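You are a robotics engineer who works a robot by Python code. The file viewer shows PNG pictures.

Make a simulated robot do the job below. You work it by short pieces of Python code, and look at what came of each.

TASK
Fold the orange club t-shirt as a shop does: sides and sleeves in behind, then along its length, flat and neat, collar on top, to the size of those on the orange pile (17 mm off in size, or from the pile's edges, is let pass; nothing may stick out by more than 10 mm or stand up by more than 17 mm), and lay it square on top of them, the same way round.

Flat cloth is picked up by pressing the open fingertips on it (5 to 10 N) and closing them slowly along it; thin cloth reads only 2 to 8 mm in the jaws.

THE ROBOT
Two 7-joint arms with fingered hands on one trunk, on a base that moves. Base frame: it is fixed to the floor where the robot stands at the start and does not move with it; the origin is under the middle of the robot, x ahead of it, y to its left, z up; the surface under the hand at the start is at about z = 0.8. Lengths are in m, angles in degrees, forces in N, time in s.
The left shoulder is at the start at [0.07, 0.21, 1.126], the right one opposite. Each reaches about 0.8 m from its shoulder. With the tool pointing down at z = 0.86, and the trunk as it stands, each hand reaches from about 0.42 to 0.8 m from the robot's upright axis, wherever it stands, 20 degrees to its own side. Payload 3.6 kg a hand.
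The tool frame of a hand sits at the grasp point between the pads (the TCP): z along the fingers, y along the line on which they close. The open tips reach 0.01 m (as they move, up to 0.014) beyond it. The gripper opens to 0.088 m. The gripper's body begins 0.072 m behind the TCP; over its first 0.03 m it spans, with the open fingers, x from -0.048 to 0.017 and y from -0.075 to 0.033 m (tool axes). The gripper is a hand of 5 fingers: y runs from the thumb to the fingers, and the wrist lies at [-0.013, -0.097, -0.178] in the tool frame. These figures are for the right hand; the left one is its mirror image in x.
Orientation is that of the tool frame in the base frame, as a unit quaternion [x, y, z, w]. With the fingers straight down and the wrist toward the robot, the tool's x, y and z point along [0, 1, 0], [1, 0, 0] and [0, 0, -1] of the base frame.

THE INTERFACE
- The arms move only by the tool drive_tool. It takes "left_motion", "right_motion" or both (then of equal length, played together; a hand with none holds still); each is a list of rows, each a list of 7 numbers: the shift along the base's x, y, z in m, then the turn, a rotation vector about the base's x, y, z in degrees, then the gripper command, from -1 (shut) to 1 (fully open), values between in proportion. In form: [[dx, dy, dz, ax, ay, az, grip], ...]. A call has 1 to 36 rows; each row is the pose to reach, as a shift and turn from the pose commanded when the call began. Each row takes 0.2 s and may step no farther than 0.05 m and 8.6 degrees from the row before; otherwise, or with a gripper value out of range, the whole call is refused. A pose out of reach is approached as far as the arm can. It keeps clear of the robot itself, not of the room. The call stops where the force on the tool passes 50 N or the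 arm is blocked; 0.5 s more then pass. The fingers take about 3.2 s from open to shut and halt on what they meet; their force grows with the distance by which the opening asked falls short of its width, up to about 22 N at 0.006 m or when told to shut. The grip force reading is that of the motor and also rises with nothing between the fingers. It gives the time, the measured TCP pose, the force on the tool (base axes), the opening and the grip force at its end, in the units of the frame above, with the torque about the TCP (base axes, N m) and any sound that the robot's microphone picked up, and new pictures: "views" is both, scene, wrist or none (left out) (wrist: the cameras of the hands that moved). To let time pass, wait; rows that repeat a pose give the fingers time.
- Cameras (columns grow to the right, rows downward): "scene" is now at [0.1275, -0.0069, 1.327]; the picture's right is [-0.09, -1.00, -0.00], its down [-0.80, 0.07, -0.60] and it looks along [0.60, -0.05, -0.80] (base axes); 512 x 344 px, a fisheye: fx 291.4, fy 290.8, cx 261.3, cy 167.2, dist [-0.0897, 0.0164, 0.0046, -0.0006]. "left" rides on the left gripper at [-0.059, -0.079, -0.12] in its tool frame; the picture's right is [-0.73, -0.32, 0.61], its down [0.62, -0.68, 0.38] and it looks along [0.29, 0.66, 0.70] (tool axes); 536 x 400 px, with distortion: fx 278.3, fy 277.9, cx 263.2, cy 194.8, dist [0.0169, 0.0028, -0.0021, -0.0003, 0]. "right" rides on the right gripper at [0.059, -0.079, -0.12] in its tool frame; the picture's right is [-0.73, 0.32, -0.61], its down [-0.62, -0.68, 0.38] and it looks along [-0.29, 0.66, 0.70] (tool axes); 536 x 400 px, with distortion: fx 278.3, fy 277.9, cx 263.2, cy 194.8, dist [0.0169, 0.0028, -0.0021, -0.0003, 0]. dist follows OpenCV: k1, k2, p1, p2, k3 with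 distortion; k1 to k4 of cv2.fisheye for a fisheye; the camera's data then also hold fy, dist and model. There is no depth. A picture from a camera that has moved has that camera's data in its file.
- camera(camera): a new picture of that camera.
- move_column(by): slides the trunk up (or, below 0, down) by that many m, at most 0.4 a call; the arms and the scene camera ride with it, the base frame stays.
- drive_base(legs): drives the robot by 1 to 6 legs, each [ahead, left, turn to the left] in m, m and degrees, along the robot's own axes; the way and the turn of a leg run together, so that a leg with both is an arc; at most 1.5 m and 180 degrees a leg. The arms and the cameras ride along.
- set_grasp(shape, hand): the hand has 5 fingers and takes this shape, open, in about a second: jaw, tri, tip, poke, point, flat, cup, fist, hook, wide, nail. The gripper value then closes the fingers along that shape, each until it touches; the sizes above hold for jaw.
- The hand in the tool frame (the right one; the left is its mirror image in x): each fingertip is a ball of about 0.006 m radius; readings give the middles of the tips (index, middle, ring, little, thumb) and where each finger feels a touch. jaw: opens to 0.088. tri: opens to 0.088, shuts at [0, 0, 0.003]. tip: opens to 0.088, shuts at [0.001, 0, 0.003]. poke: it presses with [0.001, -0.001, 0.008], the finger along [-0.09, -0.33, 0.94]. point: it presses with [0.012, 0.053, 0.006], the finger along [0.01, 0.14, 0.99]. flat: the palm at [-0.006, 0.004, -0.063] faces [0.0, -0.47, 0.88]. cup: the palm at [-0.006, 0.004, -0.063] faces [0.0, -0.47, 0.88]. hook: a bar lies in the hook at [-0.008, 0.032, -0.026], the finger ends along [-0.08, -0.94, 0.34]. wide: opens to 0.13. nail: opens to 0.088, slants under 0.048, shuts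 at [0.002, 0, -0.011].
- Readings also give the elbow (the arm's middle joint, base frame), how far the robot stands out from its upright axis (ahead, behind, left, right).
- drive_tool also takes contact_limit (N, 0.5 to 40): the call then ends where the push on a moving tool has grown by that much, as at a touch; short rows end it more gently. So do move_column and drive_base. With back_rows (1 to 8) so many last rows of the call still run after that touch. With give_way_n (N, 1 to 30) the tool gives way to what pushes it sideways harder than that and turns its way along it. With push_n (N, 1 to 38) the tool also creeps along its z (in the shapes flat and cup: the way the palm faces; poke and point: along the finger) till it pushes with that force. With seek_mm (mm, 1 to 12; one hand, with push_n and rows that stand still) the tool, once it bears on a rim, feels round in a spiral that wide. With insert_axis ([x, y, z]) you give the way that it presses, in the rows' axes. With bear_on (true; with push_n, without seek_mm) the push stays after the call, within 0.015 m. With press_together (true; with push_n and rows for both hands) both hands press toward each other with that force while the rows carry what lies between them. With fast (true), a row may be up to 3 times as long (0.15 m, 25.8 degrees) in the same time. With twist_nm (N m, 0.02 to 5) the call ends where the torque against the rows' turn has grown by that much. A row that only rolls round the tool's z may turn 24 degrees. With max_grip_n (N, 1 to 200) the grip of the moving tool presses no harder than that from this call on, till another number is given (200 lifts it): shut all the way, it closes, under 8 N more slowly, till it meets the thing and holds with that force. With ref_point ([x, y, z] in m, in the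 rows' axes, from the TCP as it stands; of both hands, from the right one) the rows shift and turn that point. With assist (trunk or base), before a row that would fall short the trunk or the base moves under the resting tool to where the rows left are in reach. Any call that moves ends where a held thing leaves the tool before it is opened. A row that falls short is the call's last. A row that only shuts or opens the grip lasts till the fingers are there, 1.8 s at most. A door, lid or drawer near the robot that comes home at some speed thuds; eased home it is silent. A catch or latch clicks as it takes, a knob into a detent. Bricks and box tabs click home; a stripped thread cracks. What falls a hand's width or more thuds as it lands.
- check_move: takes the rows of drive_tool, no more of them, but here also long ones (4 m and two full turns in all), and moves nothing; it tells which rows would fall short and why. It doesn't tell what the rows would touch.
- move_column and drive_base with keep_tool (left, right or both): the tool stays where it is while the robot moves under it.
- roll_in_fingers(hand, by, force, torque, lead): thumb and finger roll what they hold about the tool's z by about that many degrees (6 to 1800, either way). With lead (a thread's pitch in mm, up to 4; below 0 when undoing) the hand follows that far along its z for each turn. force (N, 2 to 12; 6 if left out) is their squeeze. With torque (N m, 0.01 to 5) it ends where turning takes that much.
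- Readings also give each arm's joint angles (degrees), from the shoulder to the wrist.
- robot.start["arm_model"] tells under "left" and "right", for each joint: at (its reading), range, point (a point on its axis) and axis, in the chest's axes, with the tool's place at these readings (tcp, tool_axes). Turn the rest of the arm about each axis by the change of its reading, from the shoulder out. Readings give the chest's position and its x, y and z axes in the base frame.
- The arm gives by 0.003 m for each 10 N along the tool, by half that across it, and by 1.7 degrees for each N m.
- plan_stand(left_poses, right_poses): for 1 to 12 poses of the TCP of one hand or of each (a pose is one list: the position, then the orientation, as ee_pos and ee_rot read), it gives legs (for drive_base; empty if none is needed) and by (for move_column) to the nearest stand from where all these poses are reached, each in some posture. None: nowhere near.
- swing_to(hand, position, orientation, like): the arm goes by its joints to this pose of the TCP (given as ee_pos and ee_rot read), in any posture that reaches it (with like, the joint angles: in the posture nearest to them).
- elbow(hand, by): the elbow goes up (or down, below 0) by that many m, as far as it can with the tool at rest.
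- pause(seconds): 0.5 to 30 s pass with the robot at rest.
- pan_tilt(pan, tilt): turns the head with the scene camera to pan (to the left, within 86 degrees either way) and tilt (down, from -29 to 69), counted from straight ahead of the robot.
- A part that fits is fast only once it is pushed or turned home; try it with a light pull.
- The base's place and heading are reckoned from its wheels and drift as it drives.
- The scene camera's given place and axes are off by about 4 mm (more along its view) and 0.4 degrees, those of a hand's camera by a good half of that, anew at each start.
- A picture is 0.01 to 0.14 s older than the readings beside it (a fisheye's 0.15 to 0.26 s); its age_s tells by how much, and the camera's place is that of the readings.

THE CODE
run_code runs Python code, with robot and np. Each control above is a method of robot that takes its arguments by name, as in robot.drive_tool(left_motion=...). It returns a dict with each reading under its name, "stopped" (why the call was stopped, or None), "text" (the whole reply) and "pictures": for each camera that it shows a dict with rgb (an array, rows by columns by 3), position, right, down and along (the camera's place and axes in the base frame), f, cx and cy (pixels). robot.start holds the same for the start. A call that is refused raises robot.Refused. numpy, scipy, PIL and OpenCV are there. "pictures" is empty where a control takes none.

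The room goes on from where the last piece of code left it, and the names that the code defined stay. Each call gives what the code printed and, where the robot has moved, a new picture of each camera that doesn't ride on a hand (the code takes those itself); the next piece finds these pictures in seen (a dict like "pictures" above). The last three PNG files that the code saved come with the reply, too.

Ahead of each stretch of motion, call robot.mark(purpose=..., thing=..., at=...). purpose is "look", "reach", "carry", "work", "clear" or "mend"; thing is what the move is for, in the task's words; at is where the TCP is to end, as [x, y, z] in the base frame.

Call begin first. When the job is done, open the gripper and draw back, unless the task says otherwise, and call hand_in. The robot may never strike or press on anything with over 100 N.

Request:
begin()

```text
The code runs in /workdir/runs/start0.
clock: 0.0
left_ee_pos: [0.4951, 0.1752, 1.1119]
left_ee_rot: [0.706, 0.708, -0.001, 0.0]
left_ft_force: [0.0, 0.0, 0.0]
left_wrist_torque: [0.0, 0.0, 0.0]
left_gripper_width: 0.0876
left_gripper_force: 0.1
left_shape: jaw
left_fingertips: [[-0.0056, 0.0494, 0.0018], [0.0083, 0.0506, 0.0032], [0.023, 0.05, -0.0002], [0.0361, 0.0484, -0.0163], [-0.0001, -0.0504, 0.0014]]
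left_joint angles: [141.4, 48.3, -120.0, 116.2, 90.4, -68.7, 65.4]
left_elbow: [0.22, 0.423, 1.291]
right_ee_pos: [0.4991, -0.2722, 1.0601]
right_ee_rot: [0.707, 0.707, -0.001, -0.001]
right_ft_force: [0.0, 0.0, 0.0]
right_wrist_torque: [0.0, 0.0, 0.0]
right_gripper_width: 0.0876
right_gripper_force: 0.1
right_shape: jaw
right_fingertips: [[0.0054, 0.0492, 0.0018], [-0.0085, 0.0501, 0.0032], [-0.0227, 0.0499, 0.0002], [-0.0359, 0.0477, -0.016], [-0.0006, -0.0496, 0.0014]]
right_joint angles: [-20.6, 127.4, 26.1, 118.4, 91.1, -48.9, 54.3]
right_elbow: [0.164, -0.446, 1.3]
trunk travel left (down, up): [-0.661, 0.279]
robot x, y, heading: [-0.0, -0.0003, -0.0]
stands out: [0.56, 0.27, 0.5, 0.52]
chest position: [0.0026, -0.0003, 1.1255]
chest axes: [[1.0, 0.0, -0.0023], [0.0, 1.0, 0.0003], [0.0023, -0.0003, 1.0]]
head pan, tilt: [-5.0, 53.1]
at 0 s; pictures: scene
```

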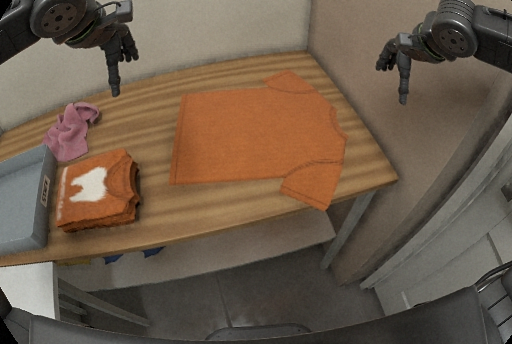

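```python
from PIL import Image
import cv2, json
print(robot.start.keys())
def save(p, name, s=2):
    im = Image.fromarray(p['rgb'])
    im = im.resize((im.width*s, im.height*s), Image.LANCZOS)
    im.save(name)
P0 = {}
for c in ['scene','left','right']:
    r = robot.camera(camera=c)
    P0[c] = r['pictures'][c]
    print(c, {k:v for k,v in P0[c].items() if k!='rgb'})
save(P0['scene'],'scene0.png',3)
save(P0['left'],'left0.png',2)
save(P0['right'],'right0.png',2)
print(robot.start['arm_model'])
```

```text
dict_keys(['stopped', 'text', 'clock', 'left_ee_pos', 'left_ee_rot', 'left_ft_force', 'left_wrist_torque', 'left_gripper_width', 'left_gripper_force', 'left_shape', 'left_fingertips', 'left_joint angles', 'left_elbow', 'right_ee_pos', 'right_ee_rot', 'right_ft_force', 'right_wrist_torque', 'right_gripper_width', 'right_gripper_force', 'right_shape', 'right_fingertips', 'right_joint angles', 'right_elbow', 'trunk travel left (down, up)', 'robot x, y, heading', 'stands out', 'chest position', 'chest axes', 'head pan, tilt', 'pictures', 'arm_model'])
scene {'position': array([ 0.1275, -0.0069,  1.327 ]), 'right': array([-8.760e-02, -9.962e-01, -1.000e-04]), 'down': array([-0.7978,  0.0702, -0.5988]), 'along': array([ 0.5965, -0.0524, -0.8009]), 'f': 291.4, 'cx': 261.3, 'cy': 167.2, 'fy': 290.8, 'dist': array([-0.0897,  0.0164,  0.0046, -0.0006]), 'model': 'fisheye', 'age_s': 0.185}
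left {'position': array([0.4155, 0.1158, 1.2324]), 'right': array([-0.3234, -0.7266, -0.6062]), 'down': array([-0.6823,  0.6229, -0.3827]), 'along': array([ 0.6557,  0.2899, -0.6972]), 'f': 278.3, 'cx': 263.2, 'cy': 194.8, 'fy': 277.9, 'dist': array([ 0.0169,  0.0028, -0.0021, -0.0003,  0.    ]), 'model': 'radial', 'age_s': 0.051}
right {'position': array([ 0.4196, -0.2133,  1.1818]), 'right': array([ 0.324 , -0.7265,  0.6059]), 'down': array([-0.682 , -0.6232, -0.3825]), 'along': array([ 0.6556, -0.2894, -0.6976]), 'f': 278.3, 'cx': 263.2, 'cy': 194.8, 'fy': 277.9, 'dist': array([ 0.0169,  0.0028, -0.0021, -0.0003,  0.    ]), 'model': 'radial', 'age_s': 0.027}
{'left': {'at': [141.43, 48.31, -119.98, 116.17, 90.38, -68.7, 65.36], 'range': [[-66.0, 170.0], [-23.0, 147.0], [-147.0, 147.0], [2.0, 144.0], [-164.0, 164.0], [-81.0, 81.0], [-172.0, 172.0]], 'point': [[0.0674, 0.1426, 0.0003], [0.0674, 0.2106, 0.0002], [0.1055, 0.2793, 0.0482], [0.2173, 0.4229, 0.1657], [0.2877, 0.3562, 0.1768], [0.3926, 0.1885, 0.1662], [0.4258, 0.1885, 0.1224]], 'axis': [[0.0, -1.0, 0.0003], [-0.7833, 0.0002, 0.6216], [-0.4134, -0.7469, -0.5208], [0.4466, 0.3321, -0.8308], [-0.5298, 0.8465, 0.0536], [-0.724, -0.4184, -0.5484], [-0.604, 0.0007, 0.797]], 'slides': [False, False, False, False, False, False, False], 'tcp': [0.49, 0.1758, -0.0113], 'tool_axes': [[-0.0009, 1.0, -0.0015], [1.0, 0.0009, 0.0028], [0.0028, -0.0015, -1.0]]}, 'right': {'at': [-20.59, 127.39, 26.08, 118.37, 91.13, -48.9, 54.33], 'range': [[-66.0, 170.0], [-23.0, 147.0], [-147.0, 147.0], [2.0, 144.0], [-164.0, 164.0], [-81.0, 81.0], [-172.0, 172.0]], 'point': [[0.0674, -0.1421, 0.0003], [0.0674, -0.21, 0.0004], [0.0869, -0.2831, 0.0527], [0.1606, -0.4459, 0.1753], [0.2489, -0.4055, 0.166], [0.3969, -0.2843, 0.1147], [0.4301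, -0.2843, 0.0709]], 'axis': [[0.0, -1.0, 0.0003], [-0.9369, 0.0001, 0.3495], [0.2122, -0.7944, 0.5691], [-0.1625, 0.5456, 0.8222], [0.747, 0.6124, -0.2587], [0.6477, -0.5828, 0.4907], [0.6038, 0.0, -0.7971]], 'slides': [False, False, False, False, False, False, False], 'tcp': [0.4942, -0.2717, -0.0629], 'tool_axes': [[-0.0003, 1.0, -0.0002], [1.0, 0.0003, 0.0026], [0.0026, -0.0002, -1.0]]}}
at 0 s; pictures: scene0.png, left0.png, right0.png
```

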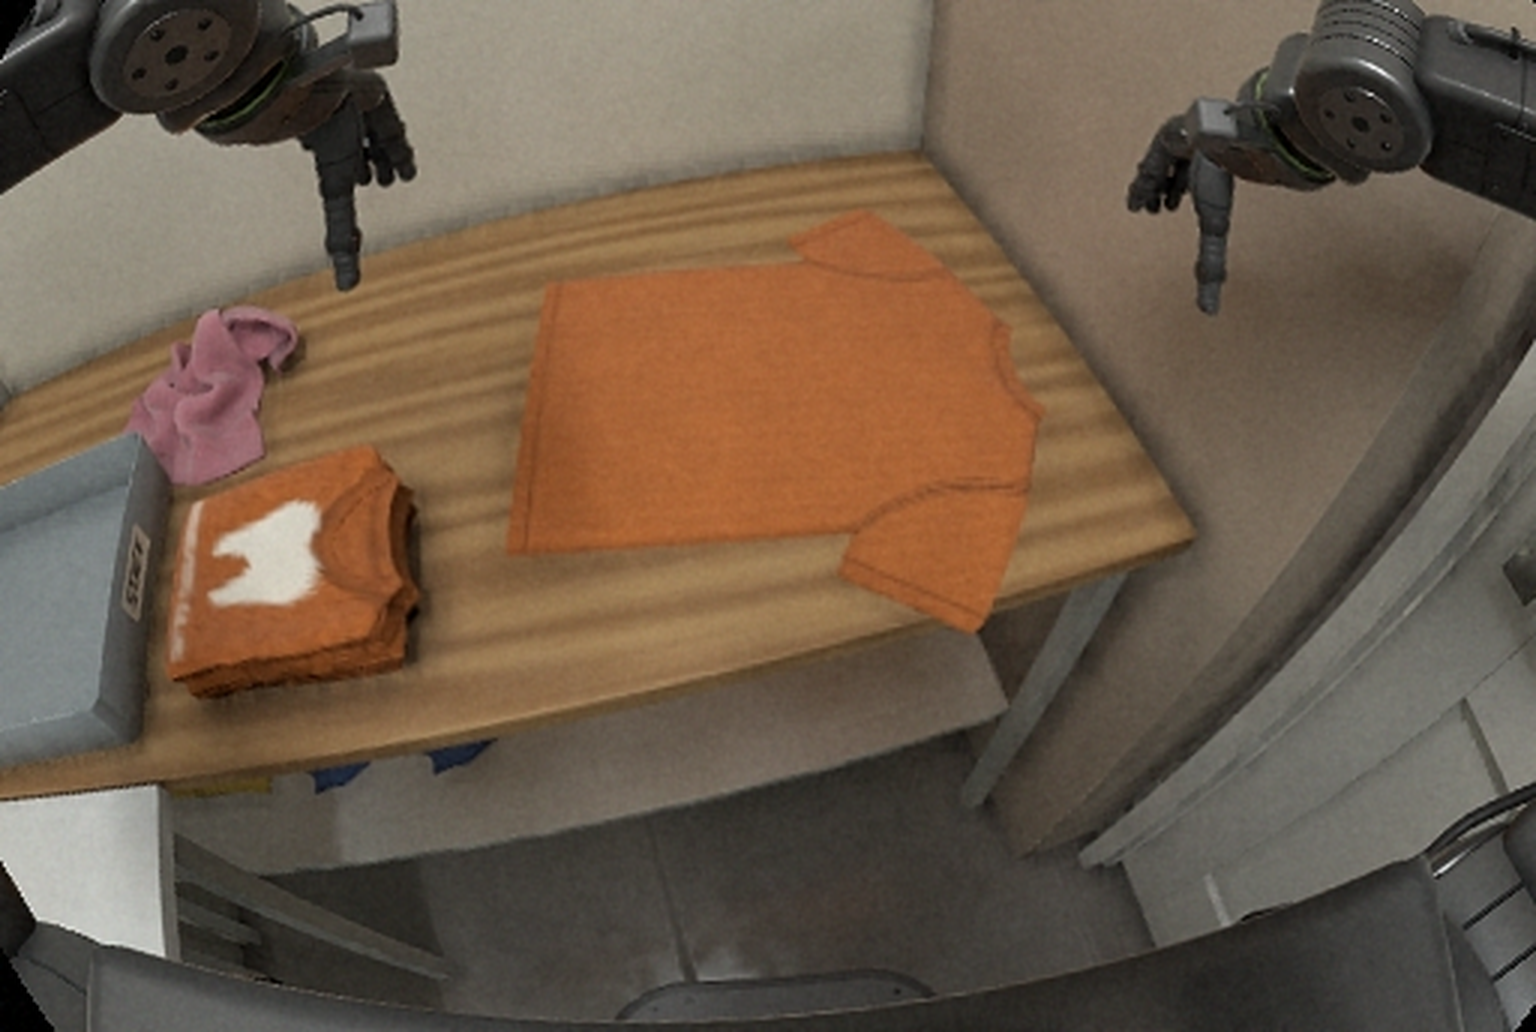

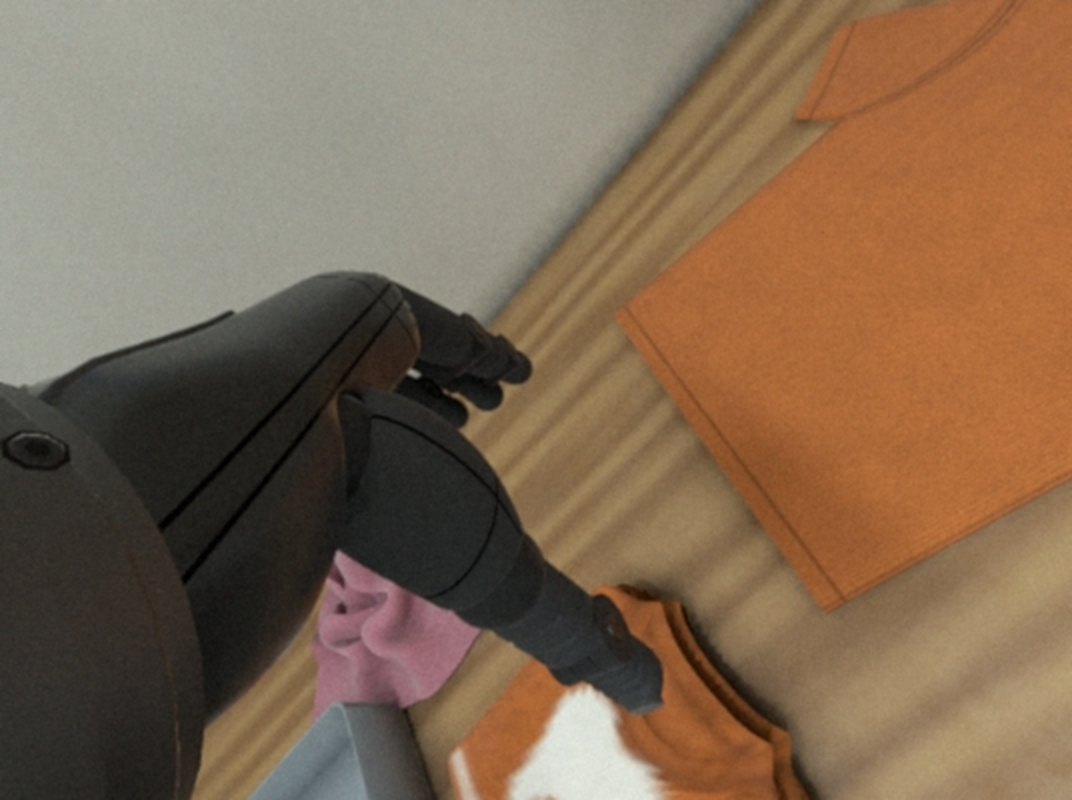

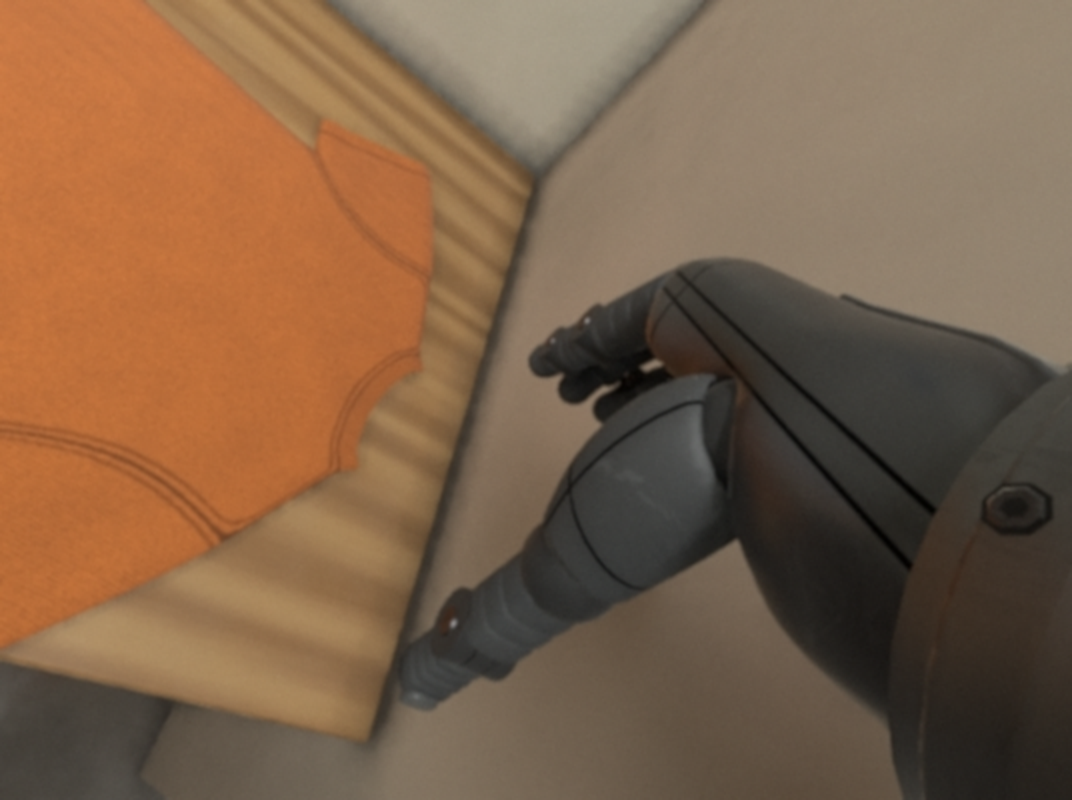

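```python
def Kof(p): return np.array([[p['f'],0,p['cx']],[0,p.get('fy',p['f']),p['cy']],[0,0,1.]])
def Rof(p): return np.array([p['right'],p['down'],p['along']])
def ray(p,uv):
    uv=np.array(uv,float).reshape(-1,1,2)
    if p.get('model')=='fisheye': n=cv2.fisheye.undistortPoints(uv,Kof(p),np.array(p['dist'],float).reshape(4,1))
    else: n=cv2.undistortPoints(uv,Kof(p),np.array(p['dist'],float))
    n=n.reshape(-1,2); d=np.c_[n,np.ones(len(n))]@Rof(p)
    return d/np.linalg.norm(d,axis=1,keepdims=True)
def onz(p,uv,z):
    d=ray(p,uv); o=np.array(p['position']); t=(z-o[2])/d[:,2]
    return o+d*t[:,None]
def proj(p,X):
    X=np.array(X,float).reshape(-1,3); c=(X-p['position'])@Rof(p).T
    zz=np.maximum(c[:,2],1e-6)
    a=c[:,0]/zz;b=c[:,1]/zz
    k=np.array(p['dist'],float)
    if p.get('model')=='fisheye':
        r=np.hypot(c[:,0],c[:,1]); th=np.arctan2(r,c[:,2]); td=th*(1+k[0]*th**2+k[1]*th**4+k[2]*th**6+k[3]*th**8)
        s=td/np.maximum(r,1e-9); x=c[:,0]*s;y=c[:,1]*s
    else:
        r2=a*a+b*b; s=1+k[0]*r2+k[1]*r2**2+k[4]*r2**3
        x=a*s+2*k[2]*a*b+k[3]*(r2+2*a*a); y=b*s+k[2]*(r2+2*b*b)+2*k[3]*a*b
        x=np.where((c[:,2]>0.01)&(r2<4),x,99)
    return np.c_[p['f']*x+p['cx'],p.get('fy',p['f'])*y+p['cy']]
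def tri(obs):
    A=np.zeros((3,3));b=np.zeros(3);L=[]
    for p,uv in obs:
        d=ray(p,uv)[0];o=np.array(p['position']);M=np.eye(3)-np.outer(d,d);A+=M;b+=M@o;L.append((M,o))
    X=np.linalg.solve(A,b)
    return X.round(4),[round(float(np.linalg.norm(M@(X-o))),4) for M,o in L]
def up(u,v,s): return ((u+.5)/s-.5,(v+.5)/s-.5)
S,L,R=P0['scene'],P0['left'],P0['right']
print('hem far',tri([(S,up(548,283,3)),(L,up(617,316,2))]))
print('hem near',tri([(S,up(508,553,3)),(L,up(827,611,2))]))
print('far sleeve low',tri([(S,up(789,241,3)),(L,up(796,118,2)),(R,up(324,120,2))]))
print('far sleeve hi',tri([(S,up(866,209,3)),(R,up(430,166,2))]))
print('collar near',tri([(S,up(1046,411,3)),(R,up(356,468,2))]))
print('collar far',tri([(S,up(1010,326,3)),(R,up(421,370,2))]))
print('table corner near',tri([(S,up(1195,538,3)),(R,up(368,741,2))]))
print('table corner far',tri([(S,up(921,152,3)),(R,up(534,183,2))]))
def ortho(p,z,xr=(0.25,1.05),yr=(-0.55,0.65),res=0.001,grid=0.05,name=None,marks=None):
    xs=np.arange(xr[1],xr[0],-res); ys=np.arange(yr[1],yr[0],-res)
    YY,XX=np.meshgrid(ys,xs)
    uv=proj(p,np.c_[XX.ravel(),YY.ravel(),np.full(XX.size,z)]).astype(np.float32)
    im=cv2.remap(p['rgb'],uv[:,0].reshape(XX.shape),uv[:,1].reshape(XX.shape),cv2.INTER_CUBIC)
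    raw=im.copy()
    if grid:
        ov=im.copy()
        for x in np.arange(np.ceil(xr[0]/grid)*grid,xr[1],grid):
            v=int(round((xr[1]-x)/res)); cv2.line(ov,(0,v),(im.shape[1],v),(0,255,255),1)
        for y in np.arange(np.ceil(yr[0]/grid)*grid,yr[1],grid):
            u=int(round((yr[1]-y)/res)); cv2.line(ov,(u,0),(u,im.shape[0]),(0,255,255),1)
        im=cv2.addWeighted(ov,0.25,im,0.75,0)
        for x in np.arange(np.ceil(xr[0]/grid)*grid,xr[1],grid):
            v=int(round((xr[1]-x)/res)); cv2.putText(im,'%.2f'%x,(2,v-2),0,0.4,(255,255,255),1,cv2.LINE_AA)
        for y in np.arange(np.ceil(yr[0]/grid)*grid,yr[1],grid):
            u=int(round((yr[1]-y)/res)); cv2.putText(im,'%.2f'%y,(u+2,12),0,0.4,(255,255,255),1,cv2.LINE_AA)
    if marks is not None:
        for poly in marks:
            pts=np.array([[(yr[1]-q[1])/res,(xr[1]-q[0])/res] for q in poly]).round().astype(np.int32)
            if len(pts)==1: cv2.circle(im,tuple(int(t) for t in pts[0]),4,(0,0,255),1,cv2.LINE_AA)
            else: cv2.polylines(im,[pts],len(pts)>2,(0,0,255),1,cv2.LINE_AA)
    if name: Image.fromarray(im).save(name)
    return raw
_=ortho(S,0.8,res=0.0008,name='o_scene.png')
```

```text
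hem far (array([0.819 , 0.1697, 0.7979]), [0.0021, 0.0021])
hem near (array([0.4941, 0.1713, 0.7959]), [0.0008, 0.0008])
far sleeve low (array([ 0.8586, -0.075 ,  0.8035]), [0.0064, 0.0012, 0.0057])
far sleeve hi (array([ 0.9235, -0.1645,  0.7982]), [0.0072, 0.0072])
collar near (array([ 0.6142, -0.28  ,  0.7836]), [0.0017, 0.0017])
collar far (array([ 0.7279, -0.2781,  0.7827]), [0.0008, 0.0008])
table corner near (array([ 0.4696, -0.3851,  0.7768]), [0.0016, 0.0016])
table corner far (array([ 1.0757, -0.2624,  0.7826]), [0.0045, 0.0045])
at 0 s; pictures: o_scene.png
```

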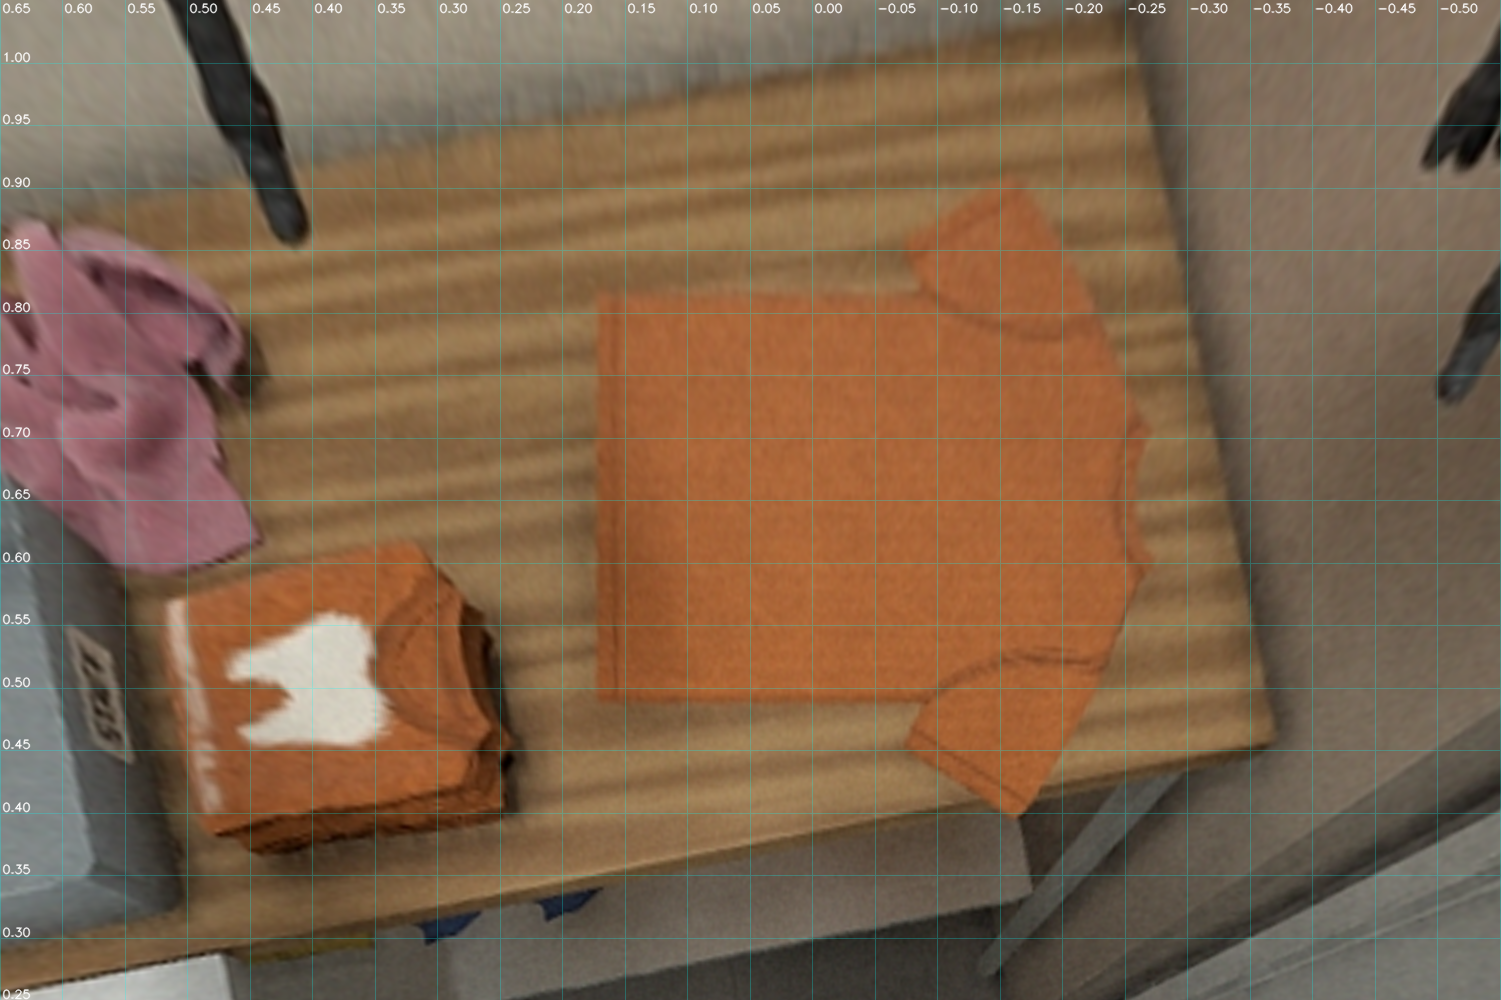

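```python
for n,uv,z in [('wall foot',(1020,855),0),('frame foot',(1090,865),0),('door foot',(1125,865),0),('door foot2',(1155,945),0),('leg foot',(970,808),0),('base front',(770,975),0.3),('base front',(770,975),0.2),('base L',(625,1010),0.25),('base R',(930,992),0.25),('left leg foot',(450,975),0),('shelf corner',(1008,712),0.25),('shelf corner',(1008,712),0.35),('shelf l',(240,875),0.25),('white top',(160,785),0.75),('white top2',(165,955),0.75)]:
    print(n,z,onz(S,up(*uv,3),z).round(3))
def crop(p,box,s,name):
    im=Image.fromarray(p['rgb']).crop(box); im=im.resize((im.width*s,im.height*s),Image.BICUBIC); im.save(name)
crop(S,(40,135,160,245),10,'pile.png')
crop(L,(210,280,430,400),6,'pileL.png')
r=robot.camera(camera='scene'); print(np.abs(r['pictures']['scene']['rgb'].astype(int)-S['rgb']).mean())
_=ortho(S,0.0,xr=(-0.1,1.0),yr=(-0.9,0.9),res=0.0015,grid=0.1,name='floor.png')
```

```text
wall foot 0 [[ 0.389 -0.403  0.   ]]
frame foot 0 [[ 0.348 -0.518  0.   ]]
door foot 0 [[ 0.335 -0.579  0.   ]]
door foot2 0 [[ 0.182 -0.606  0.   ]]
leg foot 0 [[ 0.483 -0.334  0.   ]]
base front 0.3 [[0.217 0.002 0.3  ]]
base front 0.2 [[0.226 0.003 0.2  ]]
base L 0.25 [[0.181 0.183 0.25 ]]
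base R 0.25 [[ 0.175 -0.188  0.25 ]]
left leg foot 0 [[0.239 0.511 0.   ]]
shelf corner 0.25 [[ 0.547 -0.349  0.25 ]]
shelf corner 0.35 [[ 0.508 -0.318  0.35 ]]
shelf l 0.25 [[0.326 0.769 0.25 ]]
white top 0.75 [[0.303 0.515 0.75 ]]
white top2 0.75 [[0.15  0.488 0.75 ]]
2.300556035004845
at 0 s; pictures: pile.png, pileL.png, floor.png
```

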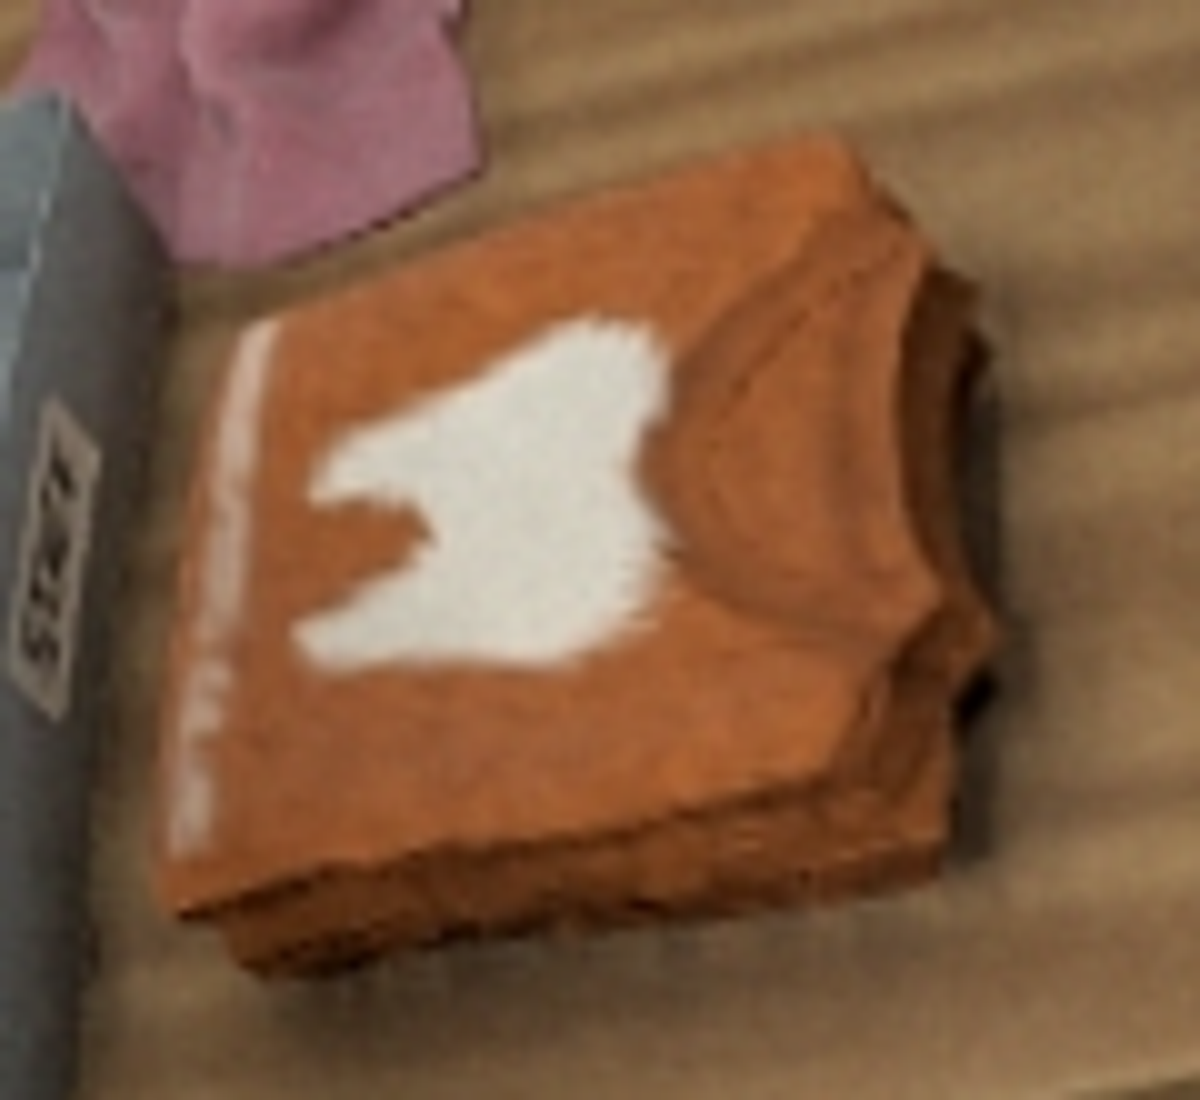

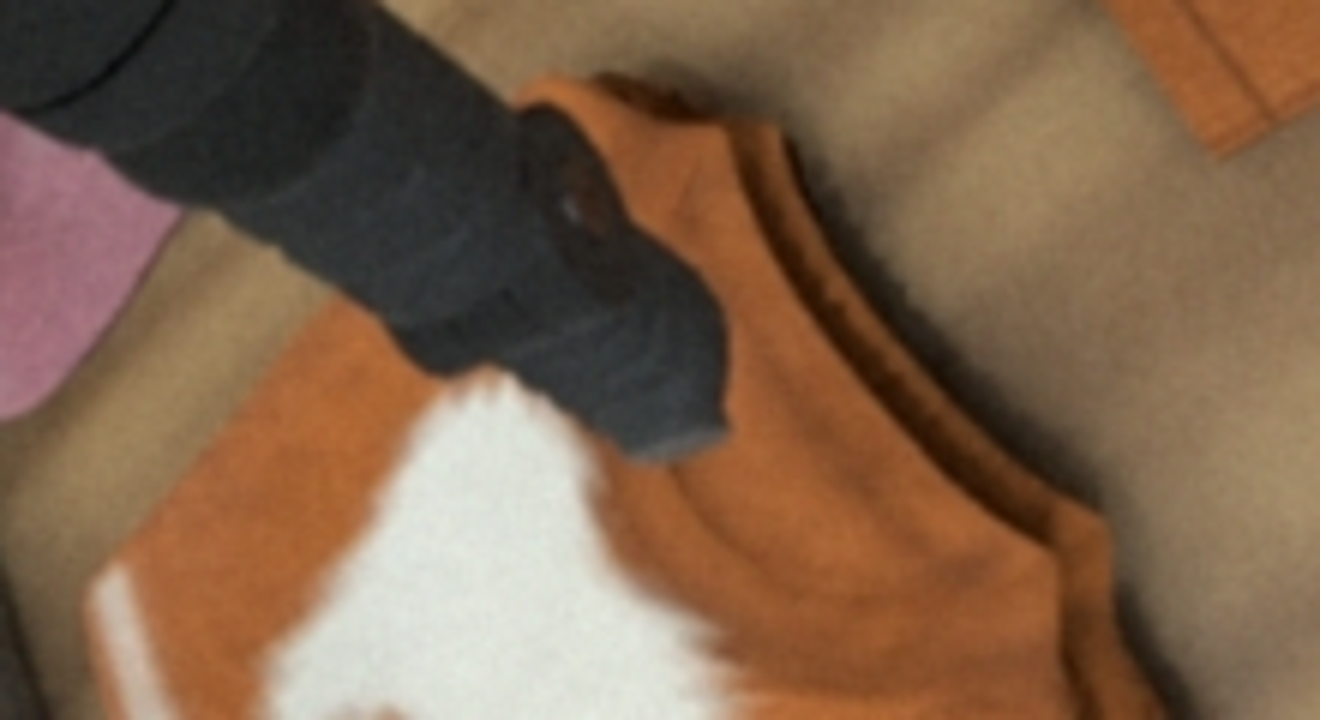

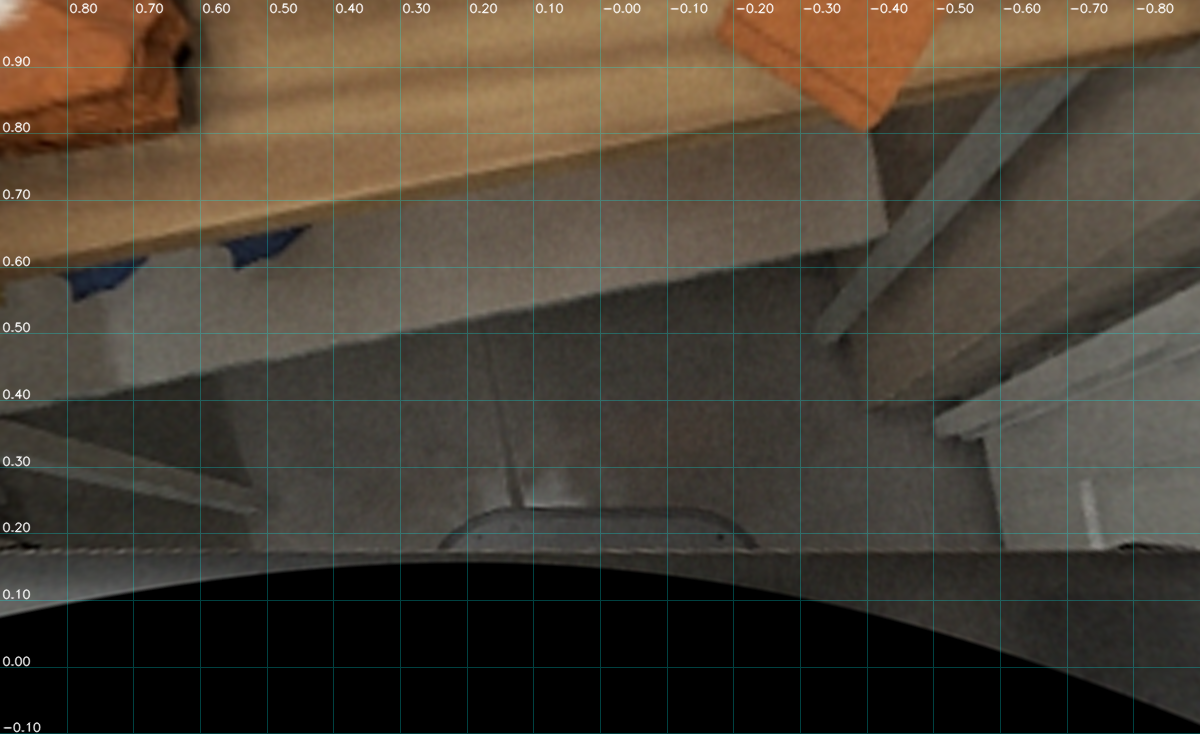

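```python
def shot(c,n=6):
    ps=[robot.camera(camera=c)['pictures'][c] for _ in range(n)]
    p=dict(ps[-1]); p['rgb']=np.mean([q['rgb'].astype(float) for q in ps],0).round().astype(np.uint8); return p
S=shot('scene',10);L=shot('left',6);R=shot('right',6)
S0,L0,R0=S,L,R
def sc(u,v): return ((u+.5)/10-.5+40,(v+.5)/10-.5+135)
def lc(u,v): return ((u+.5)/6-.5+210,(v+.5)/6-.5+280)
print('collar near tip',tri([(S,sc(940,595)),(L,lc(1055,550))]))
print('collar far tip',tri([(S,sc(925,250)),(L,lc(725,125))]))
print('logo far',tri([(S,sc(605,315)),(L,lc(495,370))]))
print('text far',tri([(S,sc(265,320)),(L,lc(110,568))]))
print('shoulder far',tri([(S,sc(835,135)),(L,lc(555,75))]))
print('2nd collar near tip',tri([(S,sc(995,640)),(L,lc(1110,520))]))
crop(S,(40,135,160,245),10,'pile.png')
print(robot.camera(camera='scene')['text'])
```

```text
collar near tip (array([0.4425, 0.2362, 0.8409]), [0.0012, 0.0012])
collar far tip (array([0.5425, 0.2591, 0.8362]), [0.0025, 0.0025])
logo far (array([0.5196, 0.337 , 0.8496]), [0.0047, 0.0047])
text far (array([0.5292, 0.4608, 0.8496]), [0.0003, 0.0003])
shoulder far (array([0.5714, 0.2878, 0.8477]), [0.0012, 0.0012])
2nd collar near tip (array([0.444 , 0.2302, 0.8197]), [0.002, 0.002])
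taken
at 0 s; pictures: pile.png
```

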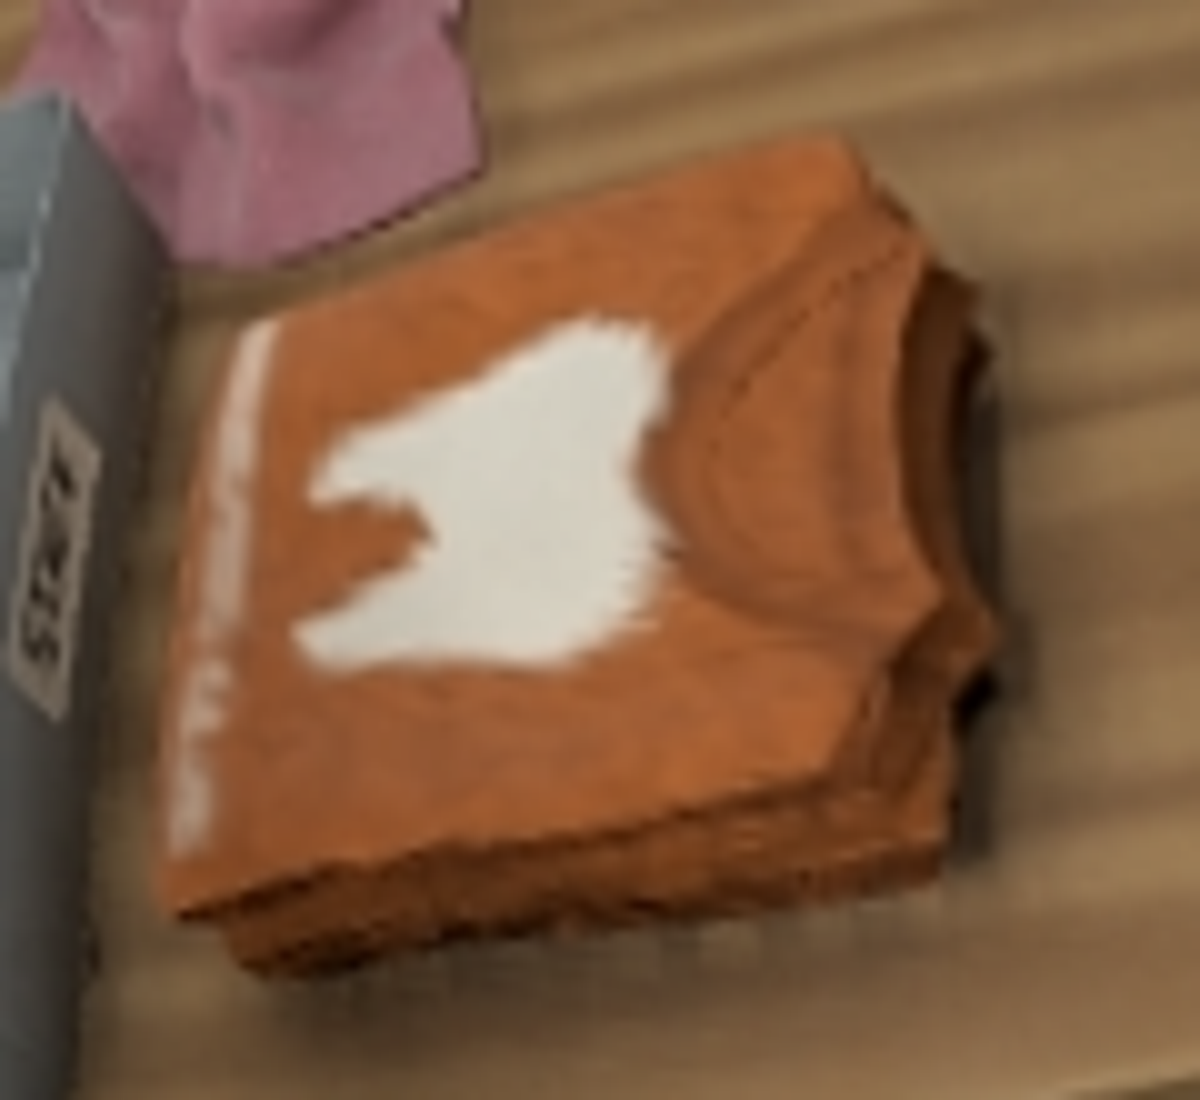

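```python
_=ortho(S,0.843,xr=(0.30,0.64),yr=(0.17,0.55),res=0.0004,grid=0.02,name='o_pile.png')
_=ortho(S,0.795,xr=(0.36,0.96),yr=(-0.40,0.26),res=0.0006,grid=0.05,name='o_shirt.png')
_=ortho(R,0.795,xr=(0.36,0.96),yr=(-0.40,0.26),res=0.0006,grid=0.05,name='o_shirtR.png')
```

```text
at 0 s; pictures: o_pile.png, o_shirt.png, o_shirtR.png
```

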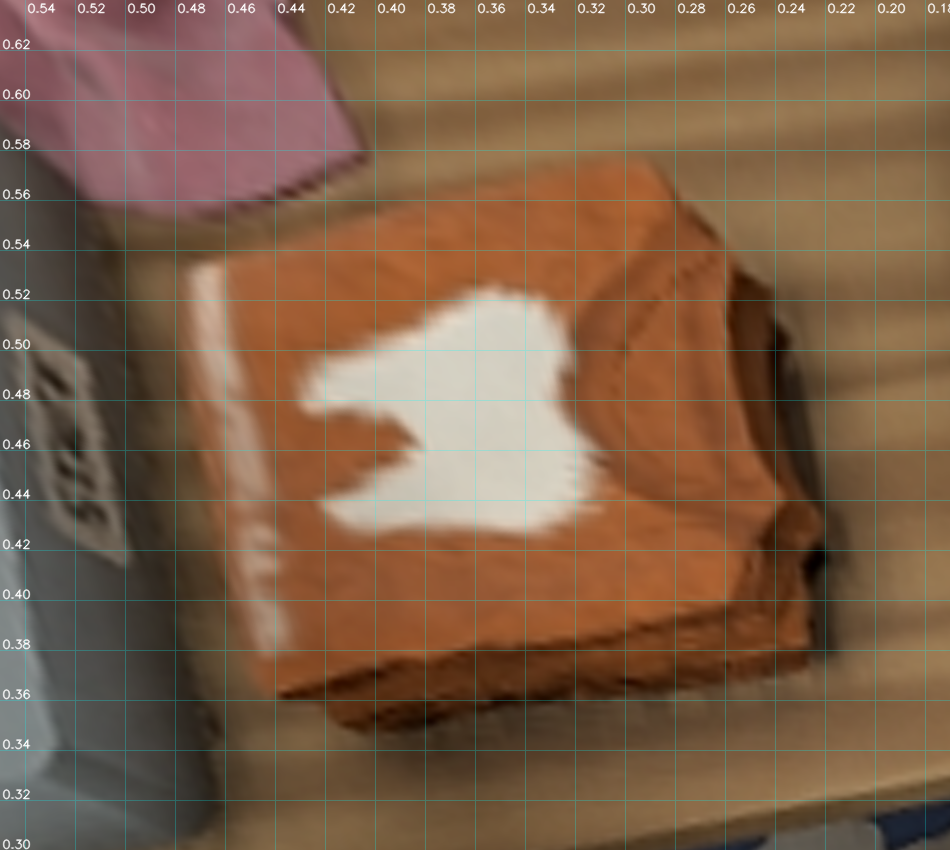

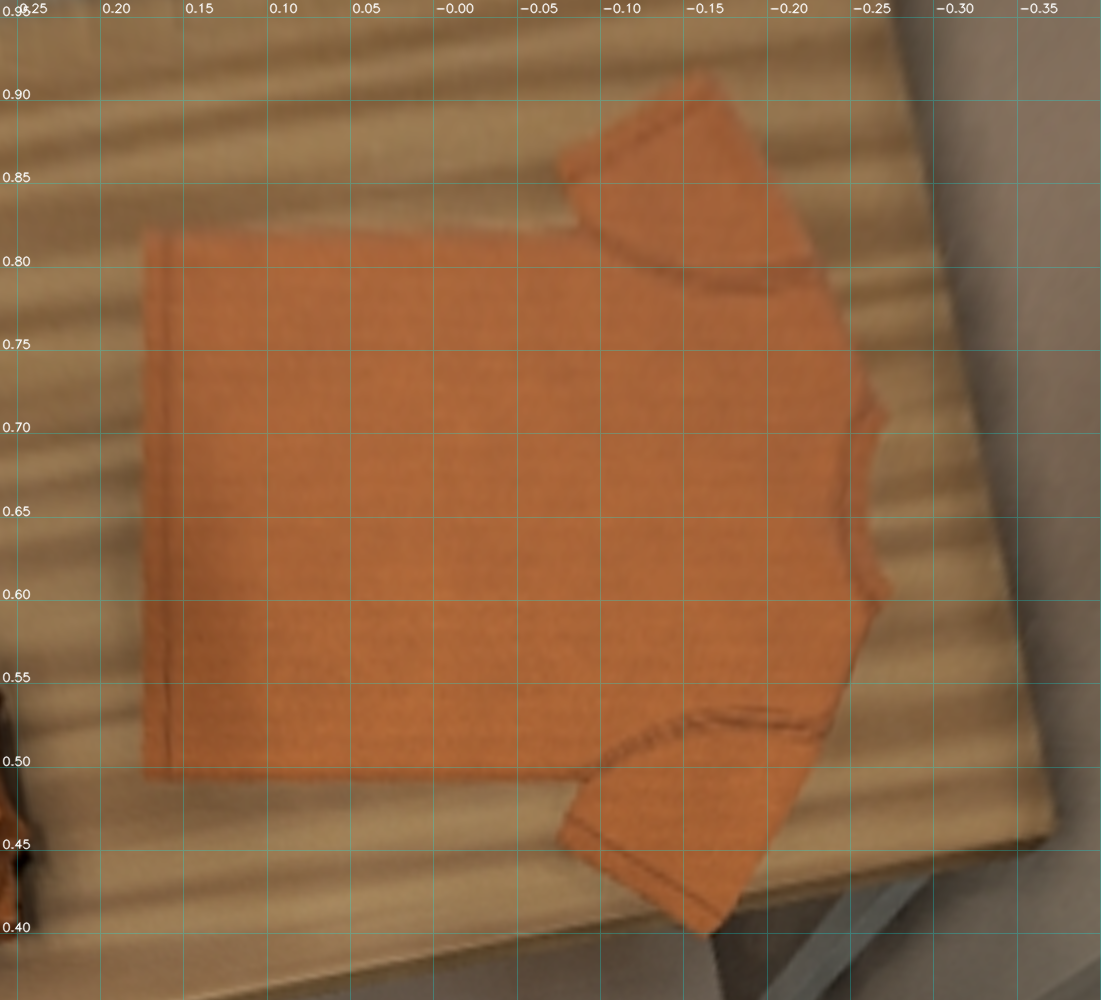

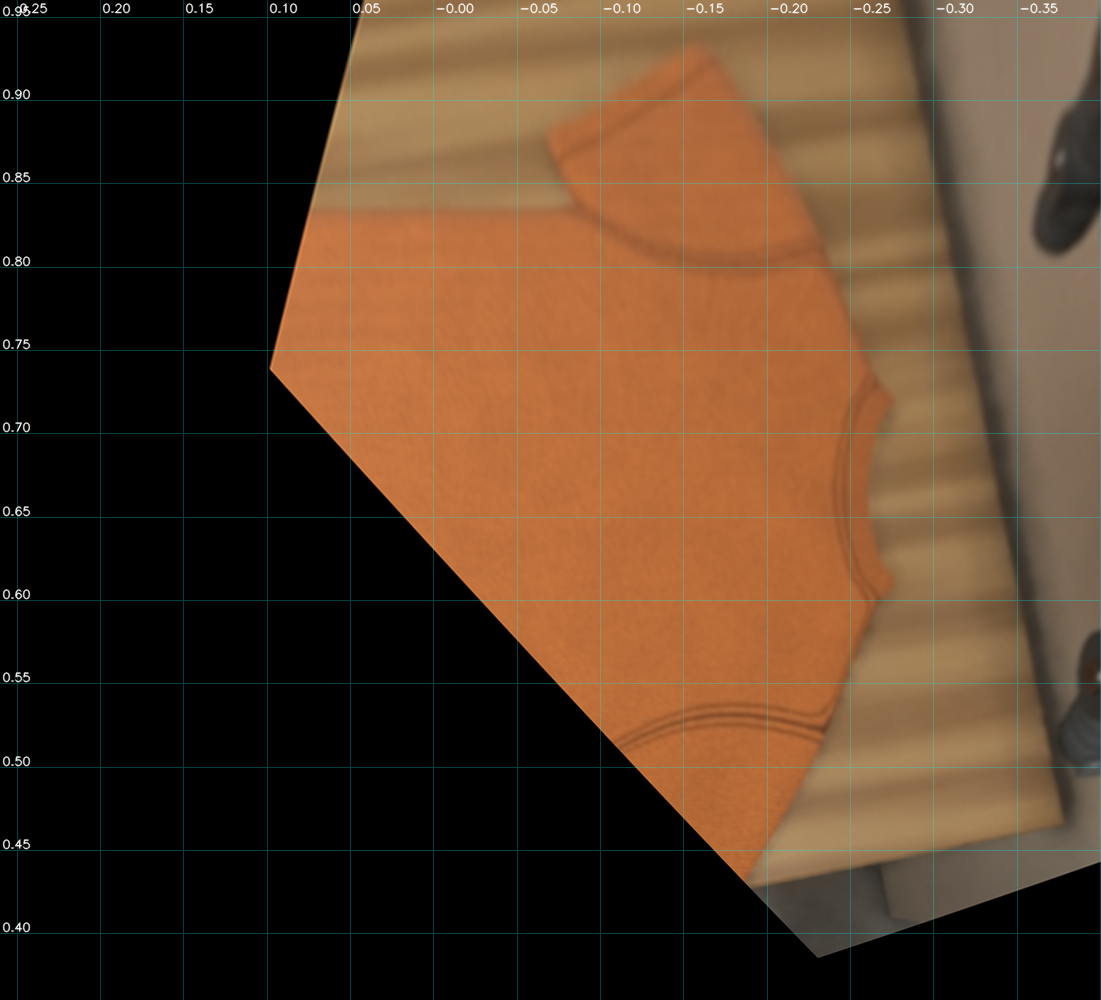

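```python
crop(L,(290,130,470,320),6,'hemL.png')
crop(R,(60,150,240,300),6,'colR.png')
crop(S,(265,120,365,220),10,'slS.png')
r=robot.check_move(right_motion=[[0.44-0.499,-0.13+0.272,0.80-1.06,0,0,0,0],[0.70-0.499,-0.13+0.272,0.82-1.06,0,0,0,0],[0.88-0.499,-0.13+0.272,0.80-1.06,0,0,0,0]])
print(r)
print(robot.plan_stand(right_poses=[[0.885,-0.13,0.80,0.7071,0.7071,0,0],[0.61,-0.13,0.81,0.7071,0.7071,0,0]],left_poses=[[0.80,0.15,0.80,0.7071,0.7071,0,0],[0.68,0.15,0.81,0.7071,0.7071,0,0]]))
```

```text
{'stopped': None, 'text': 'right hand would fall short: row 1, 2, 3 (row 1: joint 1, 2 at its end (1 is at the shoulder); short by 0.03 m and 0.0 degrees; no clear posture reaches the last pose from here; it does with the base 0.2 m ahead and 0.0 to the left; with assist the robot looks for a place from which the rows are in reach)\nright fingertips at the last pose, as now bent (base frame): [[0.928, -0.125, 0.799], [0.929, -0.139, 0.798], [0.929, -0.153, 0.801], [0.927, -0.166, 0.817], [0.829, -0.13, 0.8]]', 'right hand would fall short': 'row 1, 2, 3 (row 1: joint 1, 2 at its end (1 is at the shoulder); short by 0.03 m and 0.0 degrees; no clear posture reaches the last pose from here; it does with the base 0.2 m ahead and 0.0 to the left; with assist the robot looks for a place from which the rows are in reach)', 'right fingertips at the last pose, as now bent (base frame)': [[0.928, -0.125, 0.799], [0.929, -0.139, 0.798], [0.929, -0.153, 0.801], [0.927, -0.166, 0.817], [0.829, -0.13, 0.8]], 'pictures': {}}
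{'stopped': None, 'text': 'legs: [[0.3, -0.075, 0.0]]\nby: 0.0', 'legs': [[0.3, -0.075, 0.0]], 'by': 0.0, 'pictures': {}}
at 0 s; pictures: scene, hemL.png, colR.png, slS.png
```

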